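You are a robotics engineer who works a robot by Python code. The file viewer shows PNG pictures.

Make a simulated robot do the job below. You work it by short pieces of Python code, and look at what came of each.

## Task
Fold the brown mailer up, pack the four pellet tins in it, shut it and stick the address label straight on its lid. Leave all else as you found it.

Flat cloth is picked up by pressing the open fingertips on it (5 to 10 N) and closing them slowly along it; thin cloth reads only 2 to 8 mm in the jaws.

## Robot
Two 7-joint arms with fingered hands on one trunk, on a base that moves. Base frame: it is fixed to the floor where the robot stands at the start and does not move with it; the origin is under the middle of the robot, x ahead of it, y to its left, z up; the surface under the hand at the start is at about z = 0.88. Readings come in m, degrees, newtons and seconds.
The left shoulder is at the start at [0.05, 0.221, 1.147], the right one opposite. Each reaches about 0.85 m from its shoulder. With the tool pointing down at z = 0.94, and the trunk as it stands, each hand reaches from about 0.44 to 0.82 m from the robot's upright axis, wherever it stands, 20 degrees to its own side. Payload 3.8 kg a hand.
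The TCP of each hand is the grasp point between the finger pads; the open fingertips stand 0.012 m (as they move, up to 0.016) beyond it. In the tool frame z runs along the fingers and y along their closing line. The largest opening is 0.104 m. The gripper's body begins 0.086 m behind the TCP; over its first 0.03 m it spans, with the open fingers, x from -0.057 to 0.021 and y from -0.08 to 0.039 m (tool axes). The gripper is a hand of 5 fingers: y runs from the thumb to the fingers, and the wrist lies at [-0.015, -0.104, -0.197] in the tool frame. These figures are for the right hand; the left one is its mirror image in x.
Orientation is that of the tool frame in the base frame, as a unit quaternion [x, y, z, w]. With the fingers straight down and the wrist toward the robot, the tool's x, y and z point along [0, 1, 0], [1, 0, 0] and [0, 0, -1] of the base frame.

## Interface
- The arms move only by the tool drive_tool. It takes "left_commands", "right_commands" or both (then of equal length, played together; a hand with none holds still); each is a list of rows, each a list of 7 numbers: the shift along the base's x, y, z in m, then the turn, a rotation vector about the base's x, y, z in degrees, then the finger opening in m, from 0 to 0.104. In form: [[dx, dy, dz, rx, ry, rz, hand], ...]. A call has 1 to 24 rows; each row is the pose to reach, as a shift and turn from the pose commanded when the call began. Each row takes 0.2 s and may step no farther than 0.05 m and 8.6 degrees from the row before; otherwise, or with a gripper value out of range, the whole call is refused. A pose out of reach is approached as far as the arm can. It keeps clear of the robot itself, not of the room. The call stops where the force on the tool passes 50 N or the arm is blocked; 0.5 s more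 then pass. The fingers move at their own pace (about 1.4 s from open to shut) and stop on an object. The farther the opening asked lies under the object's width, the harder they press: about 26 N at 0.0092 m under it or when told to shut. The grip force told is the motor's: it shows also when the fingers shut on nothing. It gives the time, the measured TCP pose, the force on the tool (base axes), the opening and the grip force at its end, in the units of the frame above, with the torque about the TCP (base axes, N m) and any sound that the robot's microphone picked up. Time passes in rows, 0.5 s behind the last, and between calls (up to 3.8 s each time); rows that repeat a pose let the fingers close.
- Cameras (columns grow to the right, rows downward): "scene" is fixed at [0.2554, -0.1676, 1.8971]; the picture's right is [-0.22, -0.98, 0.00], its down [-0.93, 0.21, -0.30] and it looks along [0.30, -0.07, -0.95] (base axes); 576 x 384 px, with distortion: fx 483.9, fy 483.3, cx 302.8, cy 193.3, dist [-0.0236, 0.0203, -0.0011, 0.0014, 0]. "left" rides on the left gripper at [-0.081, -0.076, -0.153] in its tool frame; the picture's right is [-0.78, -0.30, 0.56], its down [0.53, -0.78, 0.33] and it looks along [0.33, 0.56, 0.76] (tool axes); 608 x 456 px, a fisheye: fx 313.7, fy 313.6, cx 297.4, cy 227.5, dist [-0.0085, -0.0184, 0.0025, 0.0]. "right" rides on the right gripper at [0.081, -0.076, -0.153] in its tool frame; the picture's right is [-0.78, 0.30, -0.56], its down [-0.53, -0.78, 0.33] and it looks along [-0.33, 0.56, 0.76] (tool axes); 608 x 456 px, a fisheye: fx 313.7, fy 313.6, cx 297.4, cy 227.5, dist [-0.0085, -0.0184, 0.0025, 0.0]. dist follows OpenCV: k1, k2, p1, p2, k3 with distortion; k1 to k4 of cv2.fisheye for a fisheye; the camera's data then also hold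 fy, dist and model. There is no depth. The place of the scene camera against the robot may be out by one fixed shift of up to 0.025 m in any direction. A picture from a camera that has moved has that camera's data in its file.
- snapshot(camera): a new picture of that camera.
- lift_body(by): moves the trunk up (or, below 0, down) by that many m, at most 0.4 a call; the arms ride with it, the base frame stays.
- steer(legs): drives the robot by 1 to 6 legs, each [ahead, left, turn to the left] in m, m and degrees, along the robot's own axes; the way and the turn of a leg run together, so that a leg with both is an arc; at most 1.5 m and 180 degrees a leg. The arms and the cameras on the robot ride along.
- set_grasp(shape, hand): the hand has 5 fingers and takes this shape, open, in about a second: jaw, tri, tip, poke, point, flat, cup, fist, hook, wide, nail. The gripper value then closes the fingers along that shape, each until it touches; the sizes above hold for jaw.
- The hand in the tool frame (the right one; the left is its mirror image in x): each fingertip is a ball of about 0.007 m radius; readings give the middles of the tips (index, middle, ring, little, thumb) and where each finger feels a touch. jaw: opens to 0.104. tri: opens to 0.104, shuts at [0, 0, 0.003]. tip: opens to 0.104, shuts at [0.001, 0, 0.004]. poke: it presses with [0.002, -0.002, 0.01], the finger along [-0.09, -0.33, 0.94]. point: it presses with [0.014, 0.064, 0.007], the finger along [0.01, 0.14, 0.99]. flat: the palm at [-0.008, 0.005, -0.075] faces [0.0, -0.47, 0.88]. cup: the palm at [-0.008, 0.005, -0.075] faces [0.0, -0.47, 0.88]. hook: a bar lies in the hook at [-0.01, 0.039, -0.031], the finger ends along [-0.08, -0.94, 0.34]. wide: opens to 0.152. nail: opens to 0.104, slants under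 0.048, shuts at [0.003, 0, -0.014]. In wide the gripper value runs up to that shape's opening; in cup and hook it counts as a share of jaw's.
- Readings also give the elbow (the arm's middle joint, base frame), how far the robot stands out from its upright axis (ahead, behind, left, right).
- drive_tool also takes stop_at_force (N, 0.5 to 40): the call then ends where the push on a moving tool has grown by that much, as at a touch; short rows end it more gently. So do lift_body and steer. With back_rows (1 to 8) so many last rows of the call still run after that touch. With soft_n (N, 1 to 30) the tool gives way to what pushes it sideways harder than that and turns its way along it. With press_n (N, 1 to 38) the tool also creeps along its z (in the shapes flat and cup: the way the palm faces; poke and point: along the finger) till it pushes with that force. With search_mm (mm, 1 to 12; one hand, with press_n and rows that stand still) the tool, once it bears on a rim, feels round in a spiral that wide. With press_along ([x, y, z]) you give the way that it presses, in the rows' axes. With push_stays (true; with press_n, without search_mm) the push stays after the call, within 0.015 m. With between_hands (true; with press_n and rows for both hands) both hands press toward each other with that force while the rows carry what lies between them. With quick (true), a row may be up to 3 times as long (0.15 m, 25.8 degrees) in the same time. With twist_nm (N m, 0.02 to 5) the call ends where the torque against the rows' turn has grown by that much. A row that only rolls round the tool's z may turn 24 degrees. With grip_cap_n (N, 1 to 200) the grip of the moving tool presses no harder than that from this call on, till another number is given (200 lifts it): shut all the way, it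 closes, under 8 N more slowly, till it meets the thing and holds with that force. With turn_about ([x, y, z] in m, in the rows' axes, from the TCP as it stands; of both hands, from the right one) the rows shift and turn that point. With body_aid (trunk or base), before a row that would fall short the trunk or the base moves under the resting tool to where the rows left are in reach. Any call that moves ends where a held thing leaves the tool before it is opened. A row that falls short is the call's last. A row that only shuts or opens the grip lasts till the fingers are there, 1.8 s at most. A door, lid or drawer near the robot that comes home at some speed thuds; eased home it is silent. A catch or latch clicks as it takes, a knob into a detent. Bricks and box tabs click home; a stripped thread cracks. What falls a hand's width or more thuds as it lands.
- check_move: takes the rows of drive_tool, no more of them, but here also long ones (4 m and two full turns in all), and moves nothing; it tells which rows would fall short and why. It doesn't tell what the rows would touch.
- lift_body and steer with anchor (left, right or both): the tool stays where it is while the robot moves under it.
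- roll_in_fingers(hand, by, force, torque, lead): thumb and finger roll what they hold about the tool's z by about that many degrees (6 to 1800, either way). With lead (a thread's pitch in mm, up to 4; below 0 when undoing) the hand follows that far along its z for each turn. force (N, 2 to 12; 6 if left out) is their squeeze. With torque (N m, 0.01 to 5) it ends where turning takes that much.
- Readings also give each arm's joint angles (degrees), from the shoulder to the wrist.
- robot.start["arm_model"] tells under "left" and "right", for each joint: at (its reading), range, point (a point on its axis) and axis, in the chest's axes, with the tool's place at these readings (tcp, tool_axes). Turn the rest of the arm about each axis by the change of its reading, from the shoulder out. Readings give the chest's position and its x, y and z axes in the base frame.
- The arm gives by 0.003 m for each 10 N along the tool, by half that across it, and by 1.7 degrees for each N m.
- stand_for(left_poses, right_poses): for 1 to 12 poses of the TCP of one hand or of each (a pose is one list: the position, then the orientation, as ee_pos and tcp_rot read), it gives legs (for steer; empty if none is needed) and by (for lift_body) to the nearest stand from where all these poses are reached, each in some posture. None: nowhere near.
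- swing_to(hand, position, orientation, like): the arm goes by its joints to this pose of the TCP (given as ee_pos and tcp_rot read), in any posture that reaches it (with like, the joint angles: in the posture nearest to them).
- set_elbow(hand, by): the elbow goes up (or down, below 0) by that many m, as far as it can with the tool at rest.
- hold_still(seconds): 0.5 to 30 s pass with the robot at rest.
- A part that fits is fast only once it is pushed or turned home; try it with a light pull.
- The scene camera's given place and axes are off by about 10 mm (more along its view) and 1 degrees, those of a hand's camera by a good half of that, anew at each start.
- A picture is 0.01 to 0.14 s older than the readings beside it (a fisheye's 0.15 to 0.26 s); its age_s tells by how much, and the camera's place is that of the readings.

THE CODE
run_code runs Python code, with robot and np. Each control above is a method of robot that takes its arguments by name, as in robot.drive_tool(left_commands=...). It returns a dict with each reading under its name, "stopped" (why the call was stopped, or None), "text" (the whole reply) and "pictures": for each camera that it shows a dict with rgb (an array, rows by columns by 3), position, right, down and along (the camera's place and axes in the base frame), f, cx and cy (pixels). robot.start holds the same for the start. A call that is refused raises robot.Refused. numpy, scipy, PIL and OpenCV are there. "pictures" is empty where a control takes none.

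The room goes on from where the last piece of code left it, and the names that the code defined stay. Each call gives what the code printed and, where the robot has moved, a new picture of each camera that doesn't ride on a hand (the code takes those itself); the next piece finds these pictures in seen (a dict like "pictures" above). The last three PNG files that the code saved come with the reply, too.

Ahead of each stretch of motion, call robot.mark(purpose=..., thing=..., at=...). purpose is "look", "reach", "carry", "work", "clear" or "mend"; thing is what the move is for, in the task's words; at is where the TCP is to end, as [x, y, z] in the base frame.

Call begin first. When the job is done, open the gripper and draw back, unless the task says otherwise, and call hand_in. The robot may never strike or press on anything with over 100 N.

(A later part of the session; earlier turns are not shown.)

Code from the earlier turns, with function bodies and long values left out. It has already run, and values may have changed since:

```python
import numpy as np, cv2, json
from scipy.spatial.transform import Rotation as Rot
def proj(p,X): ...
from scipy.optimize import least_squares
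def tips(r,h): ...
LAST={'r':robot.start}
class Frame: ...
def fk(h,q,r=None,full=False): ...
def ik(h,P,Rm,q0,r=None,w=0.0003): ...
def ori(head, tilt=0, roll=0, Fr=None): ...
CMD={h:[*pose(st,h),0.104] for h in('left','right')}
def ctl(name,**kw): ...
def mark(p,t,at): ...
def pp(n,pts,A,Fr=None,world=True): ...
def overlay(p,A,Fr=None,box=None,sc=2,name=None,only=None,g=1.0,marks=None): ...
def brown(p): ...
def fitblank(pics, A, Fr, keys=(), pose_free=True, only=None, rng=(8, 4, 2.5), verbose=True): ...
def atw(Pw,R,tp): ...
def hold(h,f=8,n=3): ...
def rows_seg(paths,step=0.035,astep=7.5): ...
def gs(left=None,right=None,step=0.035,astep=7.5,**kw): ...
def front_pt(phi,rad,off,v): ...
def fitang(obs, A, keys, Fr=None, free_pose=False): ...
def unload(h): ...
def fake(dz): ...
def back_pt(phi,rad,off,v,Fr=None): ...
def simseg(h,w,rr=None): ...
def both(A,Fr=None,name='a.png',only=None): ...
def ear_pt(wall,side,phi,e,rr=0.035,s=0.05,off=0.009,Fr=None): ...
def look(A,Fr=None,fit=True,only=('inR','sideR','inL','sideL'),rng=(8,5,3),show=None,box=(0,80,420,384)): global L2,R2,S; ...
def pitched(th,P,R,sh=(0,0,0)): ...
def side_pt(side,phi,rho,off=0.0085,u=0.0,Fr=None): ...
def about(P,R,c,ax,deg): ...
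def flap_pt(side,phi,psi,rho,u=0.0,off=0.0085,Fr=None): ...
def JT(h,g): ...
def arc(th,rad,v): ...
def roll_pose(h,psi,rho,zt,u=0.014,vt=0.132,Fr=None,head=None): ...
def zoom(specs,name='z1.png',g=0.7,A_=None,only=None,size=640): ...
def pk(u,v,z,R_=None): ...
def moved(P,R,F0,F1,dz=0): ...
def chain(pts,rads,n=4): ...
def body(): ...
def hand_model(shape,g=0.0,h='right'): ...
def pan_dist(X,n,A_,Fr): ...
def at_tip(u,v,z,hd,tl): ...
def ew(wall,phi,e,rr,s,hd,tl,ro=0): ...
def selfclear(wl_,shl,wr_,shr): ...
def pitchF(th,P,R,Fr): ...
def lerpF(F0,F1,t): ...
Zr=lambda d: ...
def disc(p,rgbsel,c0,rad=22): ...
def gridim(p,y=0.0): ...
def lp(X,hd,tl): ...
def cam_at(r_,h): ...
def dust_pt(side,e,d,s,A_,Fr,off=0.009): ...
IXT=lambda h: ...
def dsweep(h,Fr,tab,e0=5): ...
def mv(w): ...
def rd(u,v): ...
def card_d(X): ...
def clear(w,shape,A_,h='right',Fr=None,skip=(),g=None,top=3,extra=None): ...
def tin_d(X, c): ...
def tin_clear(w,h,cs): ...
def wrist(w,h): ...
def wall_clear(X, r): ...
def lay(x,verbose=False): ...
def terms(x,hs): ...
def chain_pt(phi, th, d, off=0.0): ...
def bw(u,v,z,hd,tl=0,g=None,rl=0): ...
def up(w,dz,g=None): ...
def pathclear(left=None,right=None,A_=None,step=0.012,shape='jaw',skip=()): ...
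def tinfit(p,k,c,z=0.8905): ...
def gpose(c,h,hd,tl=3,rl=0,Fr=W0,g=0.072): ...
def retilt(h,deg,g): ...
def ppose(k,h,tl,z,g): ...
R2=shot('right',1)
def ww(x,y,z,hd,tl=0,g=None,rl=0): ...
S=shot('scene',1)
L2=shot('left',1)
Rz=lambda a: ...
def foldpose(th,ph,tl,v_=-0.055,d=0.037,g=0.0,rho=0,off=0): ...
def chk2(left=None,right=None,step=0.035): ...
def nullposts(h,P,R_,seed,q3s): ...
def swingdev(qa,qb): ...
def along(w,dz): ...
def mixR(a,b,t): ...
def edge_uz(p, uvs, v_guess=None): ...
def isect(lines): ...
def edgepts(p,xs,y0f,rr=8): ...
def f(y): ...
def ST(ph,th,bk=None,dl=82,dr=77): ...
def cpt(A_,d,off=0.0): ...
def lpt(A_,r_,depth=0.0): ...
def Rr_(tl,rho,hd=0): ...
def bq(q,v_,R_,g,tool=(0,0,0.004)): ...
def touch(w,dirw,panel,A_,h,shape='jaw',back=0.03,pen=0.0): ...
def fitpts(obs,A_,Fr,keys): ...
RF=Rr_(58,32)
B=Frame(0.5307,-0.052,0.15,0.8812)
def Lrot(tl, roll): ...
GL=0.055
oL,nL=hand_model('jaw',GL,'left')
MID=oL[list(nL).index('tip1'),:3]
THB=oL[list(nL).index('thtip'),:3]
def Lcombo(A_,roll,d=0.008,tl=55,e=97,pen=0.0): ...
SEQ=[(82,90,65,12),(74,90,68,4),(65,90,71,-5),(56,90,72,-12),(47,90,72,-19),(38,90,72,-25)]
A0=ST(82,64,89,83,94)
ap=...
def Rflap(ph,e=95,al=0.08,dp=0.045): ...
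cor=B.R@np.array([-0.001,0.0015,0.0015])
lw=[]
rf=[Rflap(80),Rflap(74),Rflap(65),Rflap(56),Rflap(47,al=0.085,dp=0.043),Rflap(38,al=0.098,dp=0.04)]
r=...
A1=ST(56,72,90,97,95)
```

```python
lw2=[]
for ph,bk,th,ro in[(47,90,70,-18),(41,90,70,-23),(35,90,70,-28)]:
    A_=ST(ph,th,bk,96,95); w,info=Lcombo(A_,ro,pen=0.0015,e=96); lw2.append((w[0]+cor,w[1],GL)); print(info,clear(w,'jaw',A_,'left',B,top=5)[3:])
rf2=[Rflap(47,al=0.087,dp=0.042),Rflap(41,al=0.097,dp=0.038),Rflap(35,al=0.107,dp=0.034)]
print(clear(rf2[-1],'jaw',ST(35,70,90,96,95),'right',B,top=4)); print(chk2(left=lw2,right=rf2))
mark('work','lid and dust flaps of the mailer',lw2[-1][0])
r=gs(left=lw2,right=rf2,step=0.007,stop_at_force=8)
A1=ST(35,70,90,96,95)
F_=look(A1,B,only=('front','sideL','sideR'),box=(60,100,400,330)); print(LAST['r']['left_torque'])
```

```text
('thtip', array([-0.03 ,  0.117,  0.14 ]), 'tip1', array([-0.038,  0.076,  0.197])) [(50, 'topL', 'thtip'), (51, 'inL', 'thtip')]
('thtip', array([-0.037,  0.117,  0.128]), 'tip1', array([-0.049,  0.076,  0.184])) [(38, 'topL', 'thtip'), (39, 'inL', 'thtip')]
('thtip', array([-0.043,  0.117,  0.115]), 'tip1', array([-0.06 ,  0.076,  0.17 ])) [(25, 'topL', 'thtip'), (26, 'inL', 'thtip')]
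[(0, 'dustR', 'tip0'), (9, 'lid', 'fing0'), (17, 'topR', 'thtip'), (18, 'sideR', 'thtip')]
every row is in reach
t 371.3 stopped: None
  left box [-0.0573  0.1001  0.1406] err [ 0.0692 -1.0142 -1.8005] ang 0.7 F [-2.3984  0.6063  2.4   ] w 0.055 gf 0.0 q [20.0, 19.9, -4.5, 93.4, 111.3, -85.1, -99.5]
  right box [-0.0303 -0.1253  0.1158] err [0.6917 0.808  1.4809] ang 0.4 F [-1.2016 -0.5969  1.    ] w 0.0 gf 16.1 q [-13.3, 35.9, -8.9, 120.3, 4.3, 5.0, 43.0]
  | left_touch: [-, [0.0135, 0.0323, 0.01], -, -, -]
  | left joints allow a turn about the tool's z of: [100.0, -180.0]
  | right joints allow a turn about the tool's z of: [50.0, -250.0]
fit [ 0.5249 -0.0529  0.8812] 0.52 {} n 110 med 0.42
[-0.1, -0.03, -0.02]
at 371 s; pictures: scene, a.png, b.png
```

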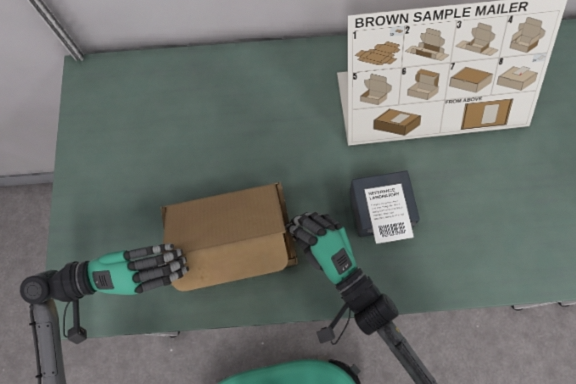

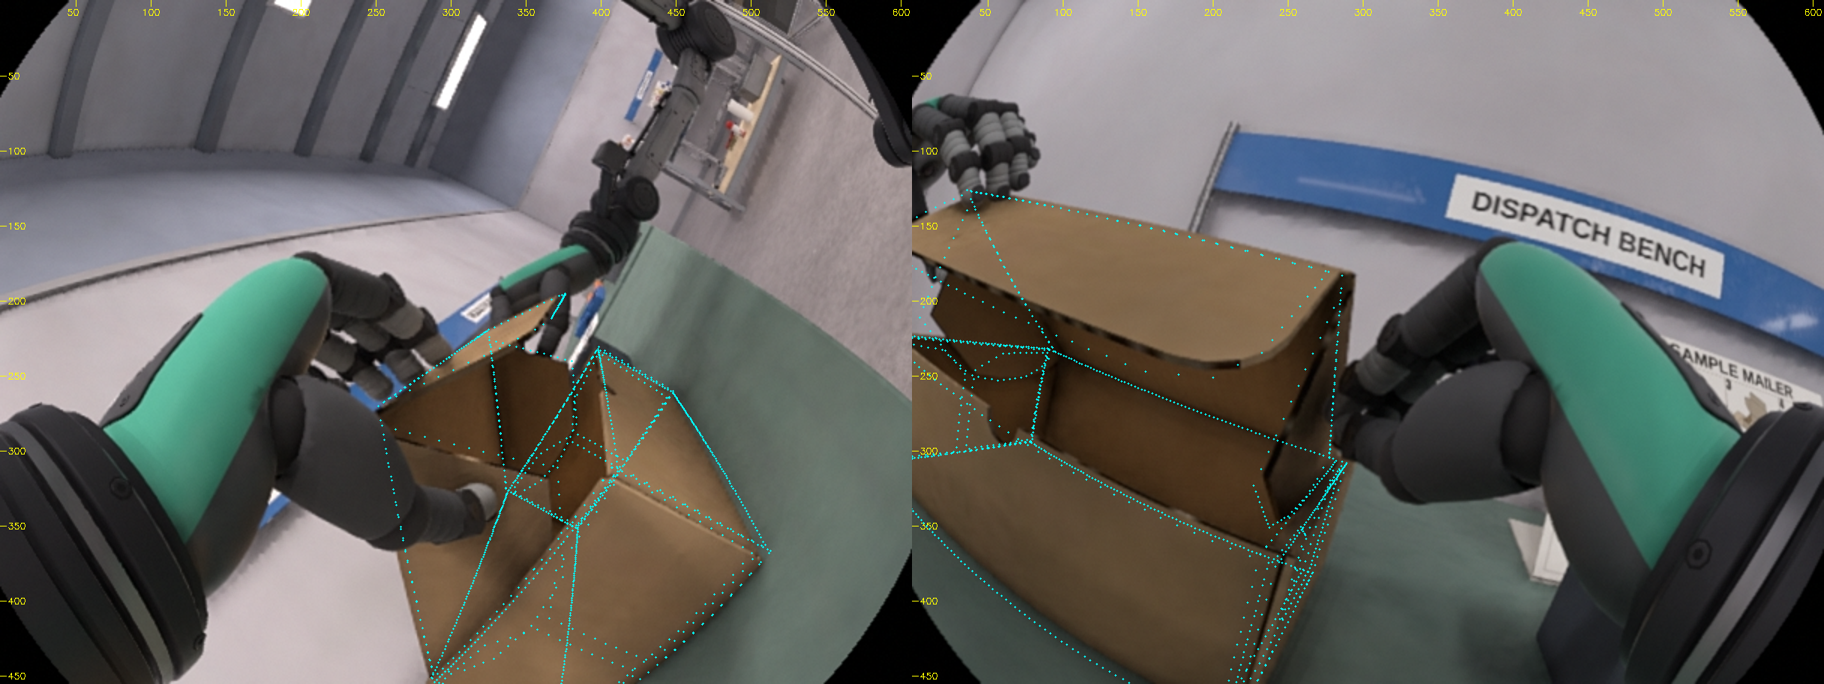

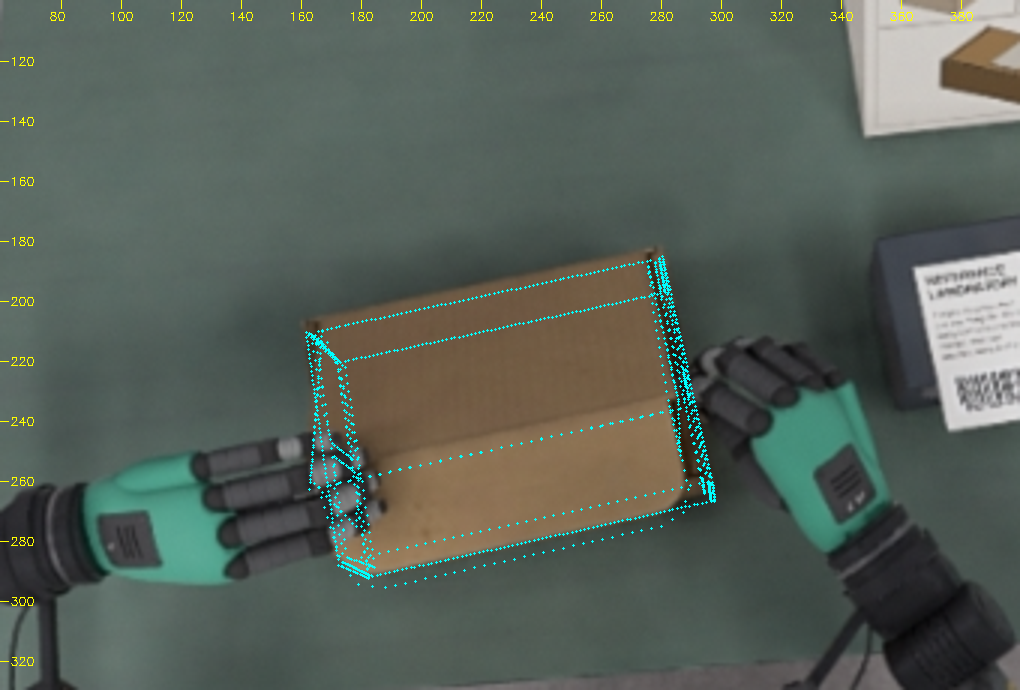

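```python
B=Frame(0.5308,-0.052,0.2,0.8812)
def touchm(w,dirw,panels,A_,h,back=0.03,pen=0.0):
    o,nm=hand_model('jaw',w[2],h); dirw=np.array(dirw,float)/np.linalg.norm(dirw)
    for s_ in np.arange(-back,0.05,0.0004):
        P=w[0]+dirw*s_; X=P+o[:,:3]@w[1].T; dd=np.min([pan_dist(X,p_,A_,B) for p_ in panels],axis=0)-o[:,3]
        if dd.min()<0: break
    i=dd.argmin(); return (P+dirw*pen,w[1],w[2]),str(nm[i]),B.b(P+w[1]@o[i,:3]).round(3)
def Llid(ph,r_,roll,tl=45,v_=0.088,th=68,bk=90,pen=0.0):
    A_=ST(ph,th,bk,88,88); w=bq(lpt(A_,r_,-0.0085),v_,Lrot(tl,roll),GL,MID)
    w,n_,c_=touchm(w,[0,0,-1],['lid','tuck'],A_,'left',back=0.02,pen=pen); return (w[0]+cor,w[1],GL),(n_,c_,clear(w,'jaw',A_,'left',B,top=4))
print(B.b(tips(LAST['r'],'left')).round(4))
ls=[]
for r_,ro,tl,v_ in[(0.156,-14,52,0.079),(0.146,0,49,0.082),(0.13,12,47,0.085),(0.11,22,45,0.088),(0.09,27,45,0.089),(0.072,28,45,0.089)]:
    w,info=Llid(34,r_,ro,tl,v_,pen=0.001); ls.append(w); print(B.b(w[0]).round(4),info)
GR=0.04; oR,nR=hand_model('jaw',GR,'right'); MIDR=oR[list(nR).index('tip1'),:3]; RP=Rr_(55,12)
def Rtuck(ph,th,d,bk=90,v_=0.062,pen=0.0):
    A_=ST(ph,th,bk,88,88); a=np.radians(ph-th); nn=B.R@np.array([np.sin(a),0,np.cos(a)])
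    w,n_,c_=touchm(bq(cpt(A_,d,0.0085),v_,RP,GR,MIDR),-nn,['tuck'],A_,'right',back=0.015,pen=pen); return w,(n_,c_,clear(w,'jaw',A_,'right',B,top=3)[1:])
for a_ in[(34,64,0.06),(33,80,0.058),(33,95,0.055),(33,106,0.053),(29,106.5,0.051),(25,107.5,0.05)]:
    w,info=Rtuck(*a_); print(a_,B.b(w[0]).round(4),info,selfclear(ls[-1],'jaw',w,'jaw')[0])
r0=Rtuck(34,64,0.06)[0]; nrm=B.R@np.array([-0.5,0,0.866])
rs=[(B.w(np.array([-0.05,-0.142,0.125])),RF,0.0),(B.w(np.array([-0.09,-0.138,0.15])),mixR(RF,RP,0.15),0.005),(B.w(np.array([-0.125,-0.10,0.16])),mixR(RF,RP,0.4),0.018),(B.w(np.array([-0.138,-0.03,0.152])),mixR(RF,RP,0.7),0.034),(B.w(np.array([-0.138,0.035,0.146])),mixR(RF,RP,0.92),GR),(r0[0]+nrm*0.01,RP,GR)]
pathclear(left=ls,right=rs,A_=ST(34,64,90,88,88))
print(chk2(left=ls,right=rs)); print(chk2(right=rs+[Rtuck(33,106,0.053)[0],Rtuck(25,107.5,0.05)[0]]))
```

```text
[[-0.0747  0.0771  0.161 ]
 [-0.0589  0.0775  0.169 ]
 [-0.0462  0.0797  0.1786]
 [-0.037   0.0894  0.1942]
 [-0.0441  0.119   0.1138]]
[-0.0513  0.1049  0.1473] ('tip1', array([-0.046,  0.079,  0.173]), [(-1, 'lid', 'tip1'), (-1, 'tuck', 'tip1'), (0, 'dustL', 'thtip'), (29, 'topL', 'thtip')])
[-0.0493  0.1092  0.1494] ('tip0', array([-0.054,  0.082,  0.173]), [(-1, 'tuck', 'tip0'), (0, 'lid', 'tip0'), (6, 'dustL', 'thtip'), (32, 'topL', 'thtip')])
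[-0.0405  0.113   0.1473] ('tip0', array([-0.041,  0.085,  0.17 ]), [(-1, 'lid', 'tip0'), (1, 'tuck', 'tip0'), (10, 'dustL', 'thtip'), (32, 'topL', 'thtip')])
[-0.0267  0.1167  0.1368] ('tip0', array([-0.023,  0.088,  0.159]), [(-1, 'lid', 'tip0'), (15, 'dustL', 'thtip'), (20, 'tuck', 'tip0'), (26, 'sideL', 'thtip')])
[-0.0115  0.1177  0.1253] ('tip0', array([-0.006,  0.089,  0.147]), [(-1, 'lid', 'tip0'), (16, 'dustL', 'thtip'), (17, 'sideL', 'thtip'), (17, 'topL', 'thtip')])
[0.0032 0.1177 0.1151] ('tip0', array([0.009, 0.089, 0.137]), [(-1, 'lid', 'tip0'), (10, 'sideL', 'thtip'), (10, 'topL', 'thtip'), (16, 'dustL', 'thtip')])
(34, 64, 0.06) [-0.1266  0.0719  0.1244] ('tip1', array([-0.106,  0.062,  0.143]), [(53, 'lid', 'tip2'), (56, 'front', 'thtip')]) 104
(33, 80, 0.058) [-0.1176  0.0719  0.1076] ('tip1', array([-0.097,  0.062,  0.126]), [(43, 'front', 'tip1'), (47, 'lid', 'tip2')]) 96
(33, 95, 0.055) [-0.1053  0.0719  0.0995] ('tip1', array([-0.085,  0.062,  0.118]), [(31, 'front', 'thtip'), (40, 'lid', 'tip2')]) 84
(33, 106, 0.053) [-0.0953  0.0719  0.0956] ('tip1', array([-0.075,  0.062,  0.114]), [(21, 'front', 'thtip'), (33, 'lid', 'fing2')]) 76
(29, 106.5, 0.051) [-0.0966  0.0719  0.0865] ('tip1', array([-0.076,  0.062,  0.105]), [(19, 'front', 'tip1'), (29, 'lid', 'fing2')]) 79
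(25, 107.5, 0.05) [-0.0971  0.0719  0.0763] ('tip2', array([-0.076,  0.045,  0.096]), [(9, 'front', 'tip1'), (26, 'lid', 'fing2')]) 80
left 28 [(-2, 'dustL', 'thtip', 0), (-2, 'lid', 'tip0', 8), (-2, 'tuck', 'tip0', 8), (12, 'sideL', 'thtip', 27), (12, 'topL', 'thtip', 27), (19, 'inL', 'thtip', 27), (23, 'earFL', 'thtip', 27)]
right 28 [(2, 'dustR', 'tip0', 0), (10, 'tuck', 'thtip', 9), (13, 'lid', 'tip0', 0), (22, 'topR', 'thtip', 0), (23, 'sideR', 'thtip', 0), (25, 'inR', 'thtip', 0), (41, 'front', 'thtip', 3)]
self (109, 'tip0', 'tip0', 25)
right hand would fall short: row 6, 7, 8, 9, 10 (row 6: joint 4 at its end (1 is at the shoulder); short by 0.01 m and 1.0 degrees; another posture of
right hand would fall short: row 5, 6, 7, 8, 9 (row 5: joint 4 at its end (1 is at the shoulder); short by 0.01 m and 1.0 degrees; another posture of
at 371 s; pictures: scene
```

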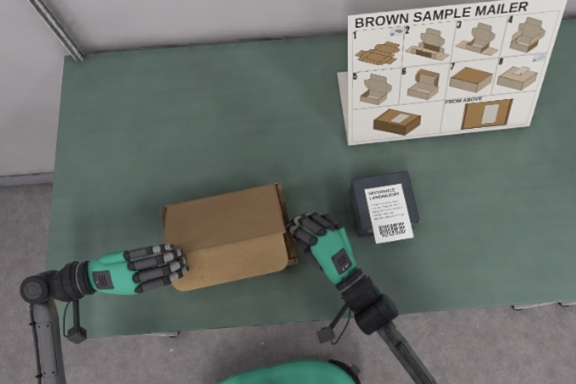

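```python
def Rq(u,v,z,tl,rho,g): return (B.w(np.array([u,v,z])),Rr_(tl,rho),g)
rs=[Rq(-0.048,-0.142,0.126,60,32,0.0),Rq(-0.08,-0.14,0.15,64,33,0.0),Rq(-0.112,-0.10,0.16,68,32,0.004),Rq(-0.125,-0.03,0.155,67,27,0.018),Rq(-0.134,0.035,0.143,61,18,0.034),(r0[0]+nrm*0.009,RP,GR)]
pathclear(right=rs,A_=ST(34,64,90,88,88)); simseg('right',rs)
print(chk2(left=ls,right=rs)); print(chk2(right=rs+[Rtuck(33,106,0.053)[0],Rtuck(25,107.5,0.05)[0]]))
```

```text
right 28 [(2, 'dustR', 'tip0', 0), (3, 'tuck', 'thtip', 9), (13, 'lid', 'tip0', 0), (22, 'topR', 'thtip', 0), (23, 'sideR', 'thtip', 0), (26, 'inR', 'thtip', 0), (42, 'front', 'thtip', 3)]
self (22, 'tip0', 'tip0', 27)
[-0.048 -0.142  0.126] [-19.  37.  -4. 123.   5.   9.  43.] 0.0000 0.0 elb [-0.018 -0.42   1.005] ws 0.350
[-0.08 -0.14  0.15] [-26.  36.   0. 129.   4.  13.  42.] 0.0000 0.0 elb [-0.048 -0.417  1.014] ws 0.323
[-0.112 -0.1    0.16 ] [-31.  28.  -4. 134.  -1.  14.  34.] 0.0000 0.0 elb [-0.078 -0.381  1.004] ws 0.298
[-0.125 -0.03   0.155] [-32.  13. -17. 136. -11.   7.  22.] 0.0000 0.0 elb [-0.097 -0.303  0.984] ws 0.288
[-0.134  0.035  0.143] [-39.  -8. -30. 134. -25.   2.   8.] 0.0000 0.0 elb [-0.128 -0.189  1.006] ws 0.298
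[-0.131  0.072  0.132] [-45. -22. -37. 130. -55.  -1.  21.] 0.0007 0.5 elb [-0.135 -0.118  1.043] ws 0.319
every row is in reach
every row is in reach
at 371 s; pictures: scene
```

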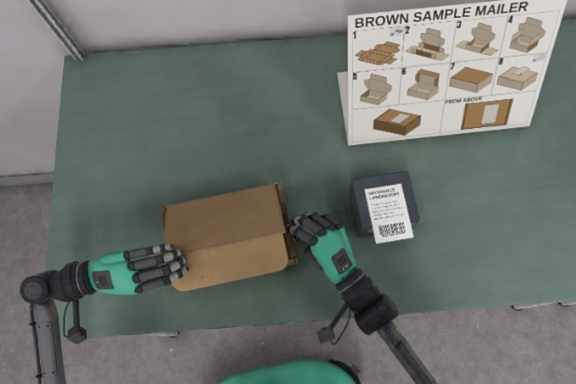

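```python
RP=Rr_(57,24)
def Rtuck(ph,th,d,bk=90,v_=0.074,pen=0.0):
    A_=ST(ph,th,bk,88,88); a=np.radians(ph-th); nn=B.R@np.array([np.sin(a),0,np.cos(a)])
    w,n_,c_=touchm(bq(cpt(A_,d,0.0085),v_,RP,GR,MIDR),-nn,['tuck'],A_,'right',back=0.015,pen=pen); return w,(n_,c_,clear(w,'jaw',A_,'right',B,top=3)[1:])
r0,info=Rtuck(34,64,0.06); print(B.b(r0[0]),info)
rs=[Rq(-0.046,-0.143,0.13,60,32,0.0),Rq(-0.076,-0.143,0.16,65,33,0.0),Rq(-0.112,-0.10,0.169,69,33,0.004),Rq(-0.126,-0.03,0.16,68,30,0.016),Rq(-0.134,0.04,0.146,62,26,0.032),(r0[0]+nrm*0.009,RP,GR)]
pathclear(left=ls,right=rs,A_=ST(34,64,90,88,88))
t1=chk2(left=ls,right=rs); t2=chk2(right=rs+[Rtuck(33,106,0.053)[0],Rtuck(25,107.5,0.05)[0]]); print(t1,t2)
if 'every' in t1 and 'every' in t2:
    mark('reach','tuck flap of the mailer (the left hand keeps the lid down)',rs[-1][0])
    r=gs(left=ls,right=rs,step=[0.01,0.015,0.02,0.024,0.024,0.016])
    A1=ST(34,64,90,88,88)
    F_=look(A1,B,fit=False,box=(60,100,400,330)); print(LAST['r']['left_torque'])
```

```text
[-0.1285  0.0824  0.1265] ('tip2', array([-0.104,  0.057,  0.144]), [(51, 'lid', 'tip2'), (58, 'front', 'thtip')])
left 28 [(-2, 'dustL', 'thtip', 0), (-2, 'lid', 'tip0', 8), (-2, 'tuck', 'tip0', 8), (12, 'sideL', 'thtip', 27), (12, 'topL', 'thtip', 27), (19, 'inL', 'thtip', 27), (23, 'earFL', 'thtip', 27)]
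right 28 [(2, 'dustR', 'tip0', 0), (9, 'tuck', 'tip2', 27), (12, 'lid', 'tip0', 0), (24, 'sideR', 'thtip', 0), (24, 'topR', 'thtip', 0), (27, 'inR', 'thtip', 0), (47, 'front', 'thtip', 3)]
self (107, 'tip0', 'tip1', 25)
every row is in reach every row is in reach
t 377.2 stopped: None
  left box [0.0044 0.1172 0.1124] err [ 1.1846 -0.535  -2.7306] ang 0.4 F [-0.5014 -0.3983  1.4   ] w 0.0544 gf 0.1 q [43.7, 20.0, -16.8, 58.9, 109.0, -91.1, -56.3]
  right box [-0.1322  0.0838  0.1339] err [ 0.8069  1.3428 -0.3779] ang 0.4 F [-0.9014 -0.3969  0.4   ] w 0.0376 gf 0.0 q [-16.4, 12.6, -44.9, 130.3, 106.7, 26.5, -104.8]
  | left_touch: [-, [0.0152, 0.0334, 0.0116], [0.0285, 0.0327, 0.004], -, -]
  | left joints allow a turn about the tool's z of: [30.0, -200.0]
  | right joints allow a turn about the tool's z of: [0.0, -180.0]
[-0.06, -0.07, -0.02]
at 377 s; pictures: scene, a.png, b.png
```

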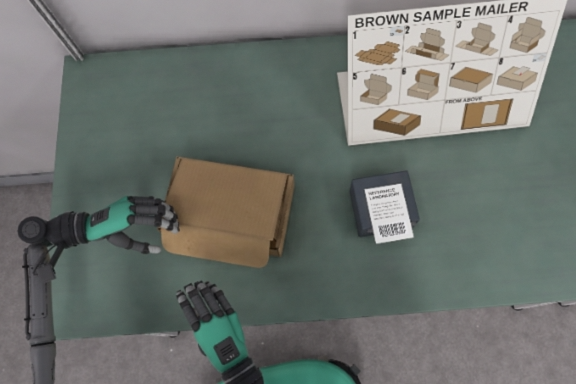

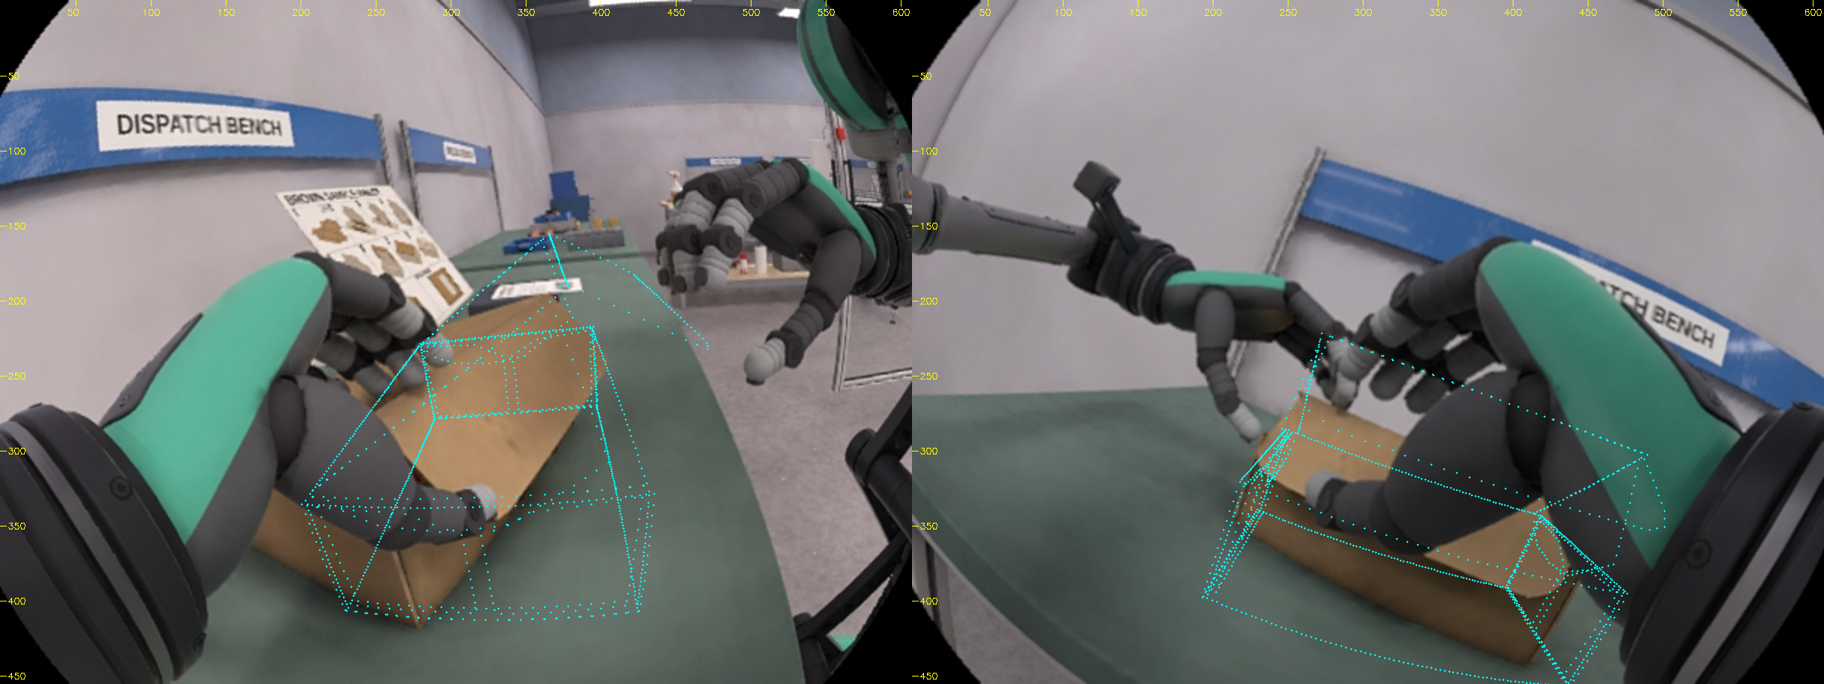

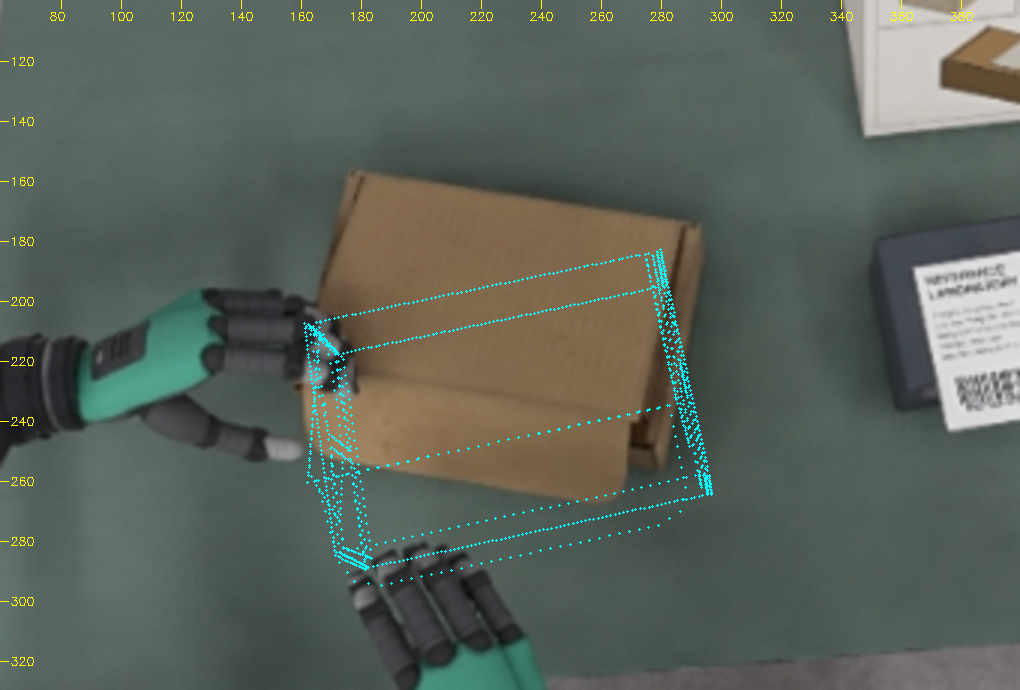

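```python
obs=[(S,'lid',(0.158,0.1125),(181,157.5)),(S,'lid',(0.158,-0.1125),(287,174)),(S,'tuck',(0.3125,-0.1075),(269,240)),(S,'tuck',(0.386,-0.086),(253,266.5)),(S,'tuck',(0.38,-0.101),(264,264)),(S,'base',(-0.079,-0.1235),(281,255.5)),
(L2,'base',(-0.079,0.1235),(278.5,418)),(R2,'base',(-0.079,-0.1235),(410,443)),(L2,'tuck',(0.3125,-0.1075),(368,196)),(R2,'tuck',(0.3125,0.1075),(258,259.5)),(R2,'tuck',(0.3125,-0.1075),(420,332))]
keys=['lid','tuck','back']
def f(y):
    A_=dict(A1,**dict(zip(keys,y[3:]))); Fr=Frame(y[0],y[1],y[2],0.8812)
    return np.concatenate([proj(p,pp(n,pt,A_,Fr))[0]-uv for p,n,pt,uv in obs])
s=least_squares(f,[0.575,-0.04,-21,72,66,90],loss='soft_l1'); print(s.x.round(4),s.fun.round(1))
A2=dict(A1,**dict(zip(keys,map(float,s.x[3:])))); F2=Frame(*s.x[:3],0.8812)
A2,F2=fitblank([S,L2,R2],A2,F2,keys=('lid','tuck'),only=('front','sideL','sideR','tuck','lid','back'),rng=(4,3))
print('phi',180-A2['back']-A2['lid'],F2.b(tips(LAST['r'],'left')).round(4),cpt(A2,0),cpt(A2,0.0735))
both(A2,F2); overlay(S,A2,F2,box=(120,130,340,310),sc=5,name='b.png')
```

```text
[  0.5935  -0.0591 -21.2433  73.1259  68.0872  91.1861] [-0.2  1.7 -0.7  1.   0.5 -0.2  4.  -0.3  0.6  1.2 -0.5  1.1 -0.9  5.2
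 -2.5 -0.3 -2.3 -0.1  1.3 -0.  26.6  3.8]
fit [ 0.5975 -0.0614  0.8812] -21.72 {'lid': np.float64(72.7), 'tuck': np.float64(59.8)} n 323 med 0.6
phi 16.147032589619172 [[-0.0903  0.071   0.1342]
 [-0.0761  0.0772  0.1258]
 [-0.0627  0.0833  0.1216]
 [-0.048   0.0989  0.1237]
 [-0.126   0.1118  0.0897]] [-0.071  0.121] [-0.1242  0.0703]
at 377 s; pictures: a.png, b.png
```

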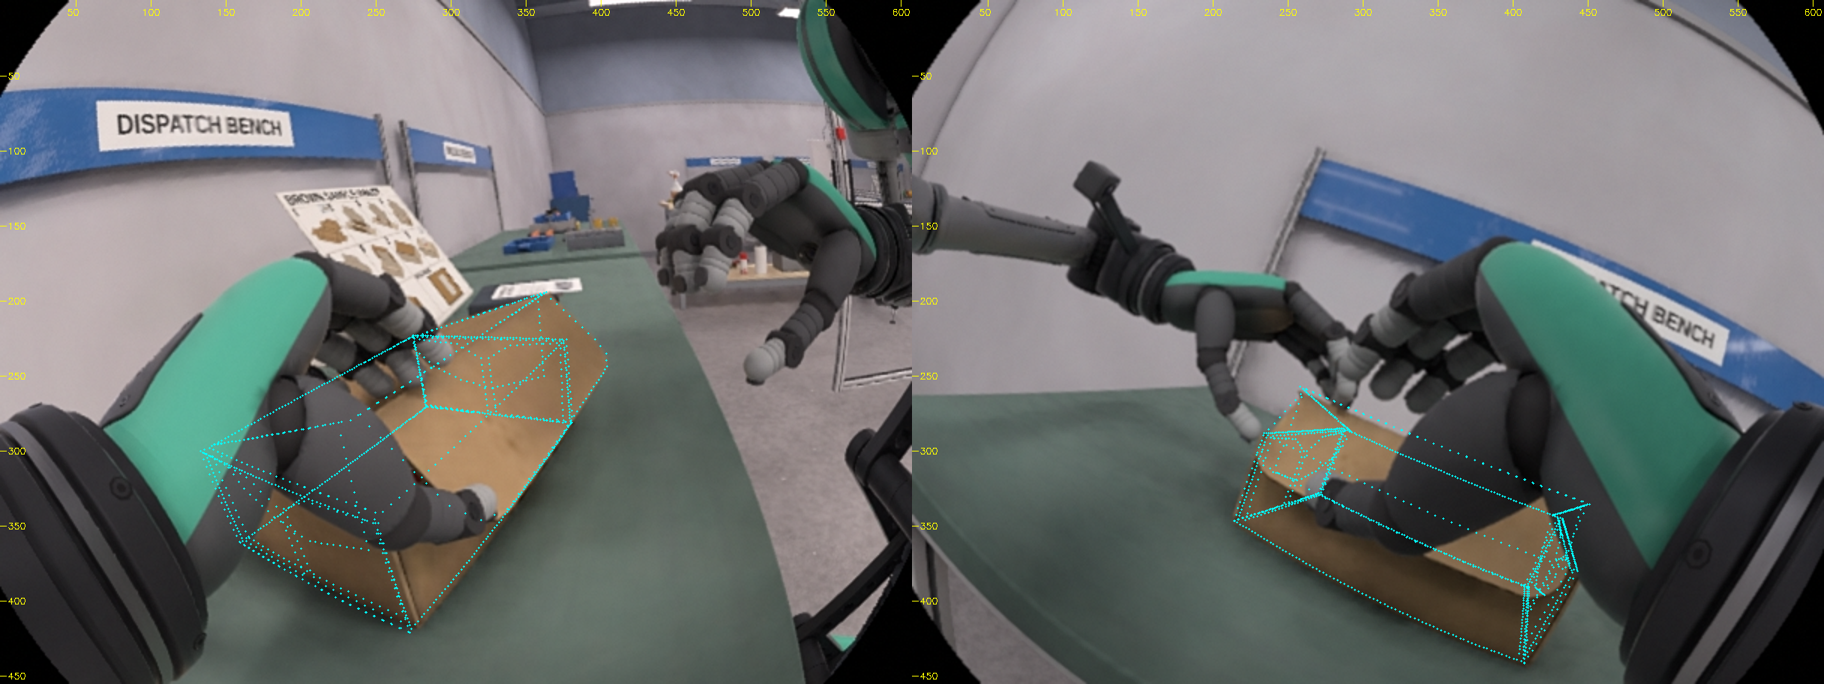

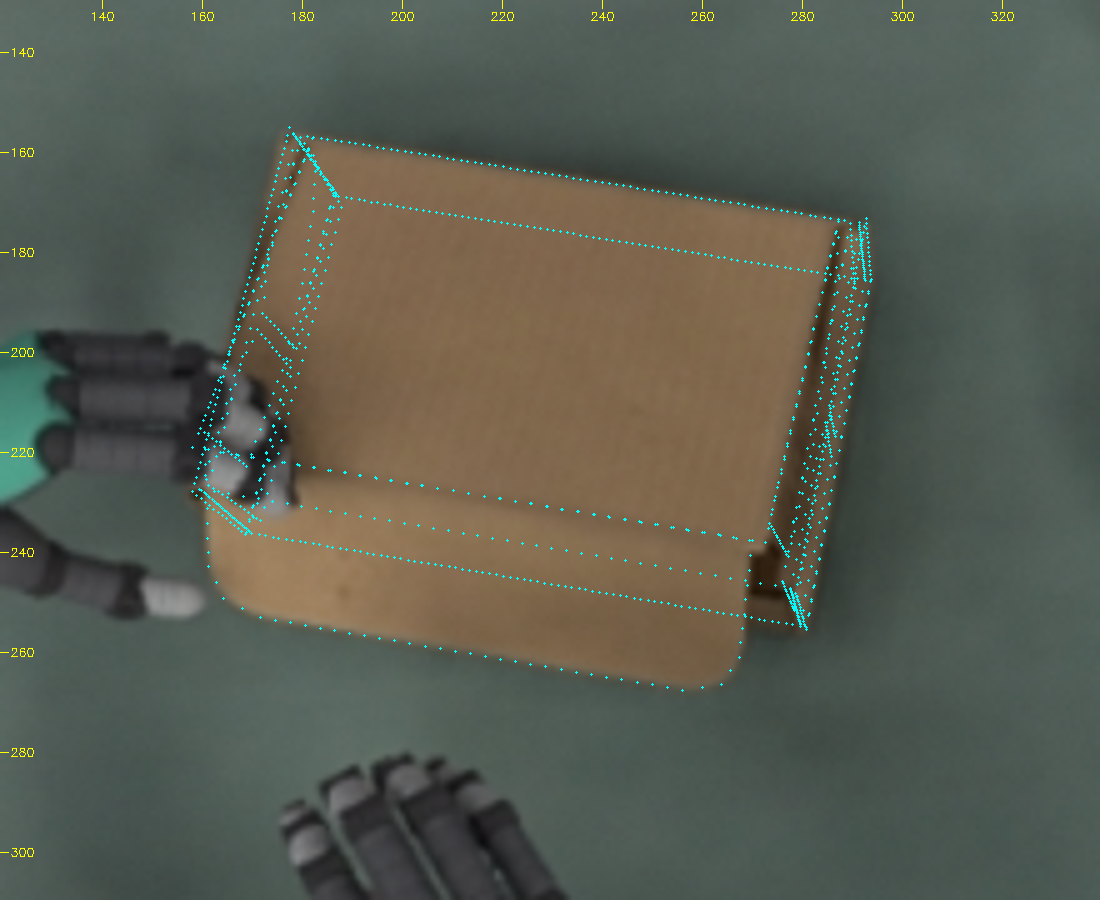

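```python
B=Frame(0.596,-0.0605,-21.6,0.8812); Anow=ST(15,62,91,88,88)
def Rrot(hd,tl,roll): return B.R@Rot.from_euler('y',roll,degrees=True).as_matrix()@B.R.T@ori(hd,tl,0,B)
RH=Rrot(78,22,10); o0,n0=hand_model('jaw',0,'right'); THR=o0[list(n0).index('thtip'),:3]
def Rlid(ph,r_=0.045,v_=0.0,pen=0.0,bk=90,R_=None):
    A_=ST(ph,100,bk,88,88); w=bq(lpt(A_,r_,-0.0085),v_,RH if R_ is None else R_,0.0,np.array([0.003,0,0.0035]))
    w,n_,c_=touchm(w,[0,0,-1],['lid'],A_,'right',back=0.02,pen=pen); return w,(n_,c_,clear(w,'jaw',A_,'right',B,top=3)[1:])
rl,info=Rlid(32); print(B.b(rl[0]).round(4),info,wrist(rl,'right').round(3))
R0=CMD['right'][1]; print(B.b(CMD['right'][0]),B.b(CMD['left'][0]))
rr=[(B.w(np.array([-0.185,-0.03,0.165])),mixR(R0,RH,0.18),0.03),(B.w(np.array([-0.12,-0.05,0.18])),mixR(R0,RH,0.42),0.012),(B.w(np.array([-0.04,-0.04,0.17])),mixR(R0,RH,0.7),0.0),(B.w(np.array([0.025,-0.012,0.145])),mixR(R0,RH,0.94),0.0),rl]
pathclear(right=rr,A_=Anow); print(chk2(right=rr)); simseg('right',rr)
GP=0.04; oP,nP=hand_model('jaw',GP,'left'); MIDL=oP[list(nP).index('tip1'),:3]
LP=ori(0,57,0,B)@Rot.from_euler('y',-14,degrees=True).as_matrix()
def Ltuck(ph,th,d,bk=90,v_=-0.005,pen=0.0):
    A_=ST(ph,th,bk,88,88); a=np.radians(ph-th); nn=B.R@np.array([np.sin(a),0,np.cos(a)])
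    w,n_,c_=touchm(bq(cpt(A_,d,0.0085),v_,LP,GP,MIDL),-nn,['tuck'],A_,'left',back=0.015,pen=pen); return w,(n_,c_,clear(w,'jaw',A_,'left',B,top=3)[1:])
l0,info=Ltuck(33,62,0.061); print(B.b(l0[0]).round(4),info,wrist(l0,'left').round(3)); nrm=B.R@np.array([-0.5,0,0.866])
P0,RL0,_=CMD['left']
lup=[(P0+B.R@np.array([0.009,0,0.022]),RL0,GL),(P0+B.R@np.array([0.019,0.003,0.046]),RL0,GL)]
ll=[(P0+B.R@np.array([0.005,0.005,0.066]),mixR(RL0,LP,0.15),GL),(B.w(np.array([-0.122,0.07,0.175])),mixR(RL0,LP,0.5),0.048),(B.w(np.array([-0.138,0.025,0.152])),mixR(RL0,LP,0.85),GP),(l0[0]+nrm*0.008,LP,GP)]
sv=list(CMD['right']); CMD['right']=list(rl); sl=list(CMD['left']); CMD['left']=list(lup[-1]); pathclear(left=ll,A_=ST(33,62,90,88,88)); CMD['right']=sv; CMD['left']=sl
print(chk2(left=lup+ll+[Ltuck(32,106,0.056)[0]])); simseg('left',lup+ll)
```

```text
[ 0.0485 -0.0019  0.1154] ('thtip', array([ 0.046, -0.008,  0.11 ]), [(26, 'back', 'tip2'), (59, 'dustR', 'thumb')]) [ 0.582 -0.24   1.142]
[-0.2179  0.011   0.1343] [-0.1045  0.0944  0.1151]
right 30 [(13, 'lid', 'thtip', 29), (26, 'back', 'tip2', 29), (37, 'tuck', 'thtip', 16), (62, 'dustR', 'thumb', 17), (79, 'front', 'thtip', 15), (81, 'inR', 'thumb', 29), (81, 'topR', 'thumb', 29)]
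self (99, 'tip0', 'tip0', 14)
every row is in reach
[-0.185 -0.03   0.165] [   0.   36.  -42.  142.  146.   38. -117.] 0.0000 0.0 elb [ 0.053 -0.402  0.984] ws 0.261
[-0.12 -0.05  0.18] [  82.   66. -101.  137.  163.   35.  -77.] 0.0001 0.1 elb [ 0.185 -0.503  1.201] ws 0.286
[-0.04 -0.04  0.17] [ 115.   54. -127.  113.  163.    5.  -59.] 0.0000 0.0 elb [ 0.229 -0.47   1.287] ws 0.393
[ 0.025 -0.012  0.145] [ 107.   39. -121.   83.  163.  -21.  -58.] 0.0000 0.0 elb [ 0.285 -0.411  1.275] ws 0.505
[ 0.049 -0.002  0.115] [ 100.   32. -117.   69.  163.  -29.  -61.] 0.0000 0.0 elb [ 0.305 -0.382  1.249] ws 0.545
[-0.1289 -0.0147  0.1222] ('tip1', array([-0.109, -0.005,  0.141]), [(54, 'lid', 'tip2'), (57, 'front', 'thtip')]) [0.295 0.11  1.018]
left 17 [(6, 'lid', 'tip2', 0), (6, 'tuck', 'tip2', 0), (16, 'dustL', 'tip3', 0), (63, 'front', 'thtip', 16), (64, 'topL', 'thtip', 0), (65, 'inL', 'thtip', 0), (72, 'sideL', 'thtip', 1)]
self (107, 'tip2', 'fing0', 0)
every row is in reach
[-0.095  0.094  0.137] [ 46.  20. -17.  60. 109. -91. -53.] 0.0000 0.0 elb [0.257 0.285 1.048] ws 0.568
[-0.085  0.097  0.161] [ 49.  19. -17.  58. 109. -91. -51.] 0.0000 0.0 elb [0.268 0.283 1.061] ws 0.571
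[-0.099  0.099  0.181] [ 39.  24. -12.  78. 107. -81. -45.] 0.0000 0.0 elb [0.229 0.306 1.031] ws 0.521
[-0.122  0.07   0.175] [ 15.  22.  -3. 109.  91. -58. -38.] 0.0000 0.0 elb [0.13  0.303 0.973] ws 0.408
[-0.138  0.025  0.152] [ -7.   8.  -6. 128.  63. -38. -38.] 0.0000 0.0 elb [0.022 0.233 0.944] ws 0.328
[-0.133 -0.015  0.129] [-16.  -1. -15. 127.  52. -24. -46.] 0.0000 0.0 elb [-0.021  0.185  0.948] ws 0.331
at 377 s; pictures: scene
```

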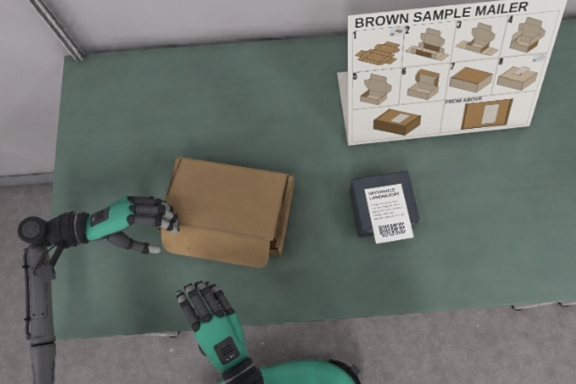

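```python
q0=np.array(LAST['r']['right_joint angles']); print(q0)
hv=(B.w(np.array([0.035,-0.012,0.155])),RH,0.0)
qe0,e,a=ik('right',hv[0],hv[1],[35,45,-30,80,70,-65,-25]); print(qe0.round(0),e,a)
for qe in nullposts('right',hv[0],hv[1],qe0,[-30,-15,0])+nullposts('right',hv[0],hv[1],qe0,[-45,-60]):
    W_=[fk('right',q0*(1-t)+qe*t)+(0.04,) for t in np.linspace(0,1,21)]
    print(qe.round(0),min(clear(w,'jaw',Anow,'right',B,top=1)[0] for w in W_),min(selfclear(tuple(CMD['left']),'jaw',w,'jaw') for w in W_),[B.b(w[0]).round(2).tolist() for w in W_[::4]])
```

```text
[ -16.4   12.6  -44.9  130.3  106.7   26.5 -104.8]
[ 54.  23. -31.  77.  77. -66. -28.] 7.03872186452631e-06 0.002517505310960225
[ 53.  23. -30.  77.  76. -67. -28.] (-12, 'tuck', 'thumb') (-14, 'fing0', 'fing0') [[-0.22, 0.01, 0.14], [-0.2, 0.07, 0.15], [-0.17, 0.09, 0.13], [-0.11, 0.09, 0.12], [-0.04, 0.05, 0.12], [0.03, -0.01, 0.16]]
[ 49.  12. -15.  77.  63. -77. -32.] (-10, 'lid', 'thumb') (-13, 'fing0', 'fing0') [[-0.22, 0.01, 0.14], [-0.18, 0.06, 0.15], [-0.14, 0.09, 0.15], [-0.08, 0.08, 0.13], [-0.02, 0.05, 0.13], [0.03, -0.01, 0.16]]
[ 47.  -1.   0.  77.  48. -86. -39.] (8, 'lid', 'thtip') (-9, 'tip0', 'thtip') [[-0.22, 0.01, 0.14], [-0.16, 0.05, 0.17], [-0.11, 0.08, 0.17], [-0.05, 0.07, 0.15], [0.01, 0.04, 0.15], [0.03, -0.01, 0.16]]
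[ 60.  31. -45.  77.  88. -58. -27.] (-12, 'lid', 'thumb') (-15, 'fing1', 'fing2') [[-0.22, 0.01, 0.14], [-0.21, 0.07, 0.14], [-0.19, 0.1, 0.12], [-0.14, 0.1, 0.1], [-0.05, 0.06, 0.11], [0.04, -0.01, 0.15]]
[ 69.  36. -60.  77. 100. -50. -28.] (-12, 'tuck', 'thumb') (-15, 'fing1', 'fing3') [[-0.22, 0.01, 0.14], [-0.23, 0.08, 0.14], [-0.22, 0.11, 0.12], [-0.16, 0.1, 0.09], [-0.07, 0.06, 0.1], [0.03, -0.01, 0.16]]
at 377 s; pictures: none, as the robot has not moved
```

```python
res=[]
for u_,v_,z_ in [(-0.12,-0.09,0.19),(-0.08,-0.10,0.19),(-0.14,-0.12,0.18),(-0.06,-0.07,0.2),(-0.1,-0.13,0.17)]:
    for t in (0.35,0.5,0.7):
        w=(B.w(np.array([u_,v_,z_])),mixR(R0,RH,t),0.04)
        qe0,e,a=ik('right',w[0],w[1],[15,40,-20,115,60,-35,-20])
        if e>1e-3: continue
        for qe in nullposts('right',w[0],w[1],qe0,[-30,-15,0]):
            W_=[fk('right',q0*(1-s)+qe*s)+(0.04,) for s in np.linspace(0,1,11)]
            c=min(clear(x,'jaw',Anow,'right',B,top=1)[0] for x in W_); sc=min(selfclear(tuple(CMD['left']),'jaw',x,'jaw') for x in W_)
            Ps=np.array([x[0] for x in W_]); L=np.linalg.norm(np.diff(Ps,axis=0),axis=1).sum()+np.linalg.norm(w[0]-hv[0])
            res.append((round(L,3),c[0],sc[0],(u_,v_,z_),t,qe.round(0).tolist()))
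res=[x for x in res if x[1]>35 and x[2]>50]; res.sort()
for x in res[:10]: print(x)
```

```text
(np.float64(0.356), 50, 94, (-0.06, -0.07, 0.2), 0.35, [10.0, 33.0, -15.0, 130.0, 36.0, -38.0, 13.0])
(np.float64(0.357), 52, 87, (-0.06, -0.07, 0.2), 0.5, [17.0, 35.0, -15.0, 127.0, 49.0, -46.0, 5.0])
(np.float64(0.361), 50, 83, (-0.06, -0.07, 0.2), 0.5, [27.0, 54.0, -30.0, 127.0, 46.0, -32.0, 24.0])
(np.float64(0.362), 46, 106, (-0.08, -0.1, 0.19), 0.5, [11.0, 51.0, -15.0, 132.0, 51.0, -35.0, 14.0])
(np.float64(0.365), 45, 107, (-0.08, -0.1, 0.19), 0.35, [4.0, 49.0, -15.0, 135.0, 30.0, -29.0, 29.0])
(np.float64(0.365), 49, 72, (-0.06, -0.07, 0.2), 0.7, [35.0, 51.0, -30.0, 121.0, 68.0, -43.0, 5.0])
(np.float64(0.368), 52, 76, (-0.06, -0.07, 0.2), 0.7, [25.0, 34.0, -15.0, 121.0, 62.0, -58.0, -4.0])
(np.float64(0.371), 49, 86, (-0.06, -0.07, 0.2), 0.35, [21.0, 53.0, -30.0, 130.0, 22.0, -29.0, 44.0])
(np.float64(0.372), 49, 94, (-0.08, -0.1, 0.19), 0.7, [19.0, 47.0, -15.0, 127.0, 68.0, -49.0, -1.0])
(np.float64(0.374), 49, 91, (-0.08, -0.1, 0.19), 0.7, [30.0, 62.0, -30.0, 127.0, 72.0, -35.0, 6.0])
at 377 s; pictures: none, as the robot has not moved
```

```python
w=(B.w(np.array([-0.06,-0.07,0.2])),mixR(R0,RH,0.7),0.04)
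mark('reach','lid of the mailer, near its hinge',rl[0])
r=ctl('swing_to',hand='right',position=[float(x) for x in w[0]],orientation=[float(x) for x in Rot.from_matrix(w[1]).as_quat()],like=[25.,34.,-15.,121.,62.,-58.,-4.])
CMD['right'][0],CMD['right'][1]=w[0].copy(),w[1].copy()
rr=[(B.w(np.array([-0.01,-0.035,0.175])),mixR(R0,RH,0.87),0.0),(B.w(np.array([0.035,-0.008,0.142])),RH,0.0),rl]
t1=chk2(right=rr); print(t1)
if 'every' in t1:
    r=gs(right=rr,step=[0.025,0.022,0.014])
    F_=look(Anow,B,fit=False,box=(120,110,400,330)); print(B.b(tips(r,'right')).round(4))
```

```text
t 379.9 stopped: None
  left box [-0.1015  0.0936  0.1123] err [ 2.4846 -1.835  -2.8306] ang 0.5 F [ 0.9628 -0.8019  1.    ] w 0.0554 gf 0.1 q [43.8, 19.9, -16.9, 58.6, 108.9, -91.0, -56.3]
  right box [-0.0592 -0.0699  0.2008] err [ 117.7069 -133.6572   66.5221] ang 40.4 F [-1.5226  0.0425 -0.1   ] w 0.0375 gf 0.1 q [46.5, 59.8, -44.9, 120.8, 70.5, -33.6, 10.6]
  | left_touch: [-, -, [0.0277, 0.03, 0.0036], -, -]
every row is in reach
t 382.4 stopped: None
  left box [-0.1017  0.0933  0.1123] err [ 2.1846 -2.035  -2.8306] ang 0.5 F [ 0.4979 -0.9859  0.5   ] w 0.0556 gf 0.0 q [43.9, 19.8, -16.9, 58.6, 108.9, -91.1, -56.4]
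  right box [ 0.0487 -0.001   0.1158] err [0.4824 0.8364 0.4116] ang 0.2 F [-0.1472  0.3719 -0.6   ] w 0.0001 gf 15.7 q [61.8, 29.2, -51.5, 69.4, 93.7, -52.6, -33.3]
  | left_touch: [-, -, [0.0285, 0.031, 0.0025], -, -]
  | right joints allow a turn about the tool's z of: [150.0, -40.0]
[[ 0.0437  0.0051  0.1146]
 [ 0.0593 -0.0012  0.1114]
 [ 0.0753 -0.0031  0.1113]
 [ 0.0927 -0.009   0.1217]
 [ 0.0482 -0.0023  0.1149]]
at 382 s; pictures: scene, a.png, b.png
```

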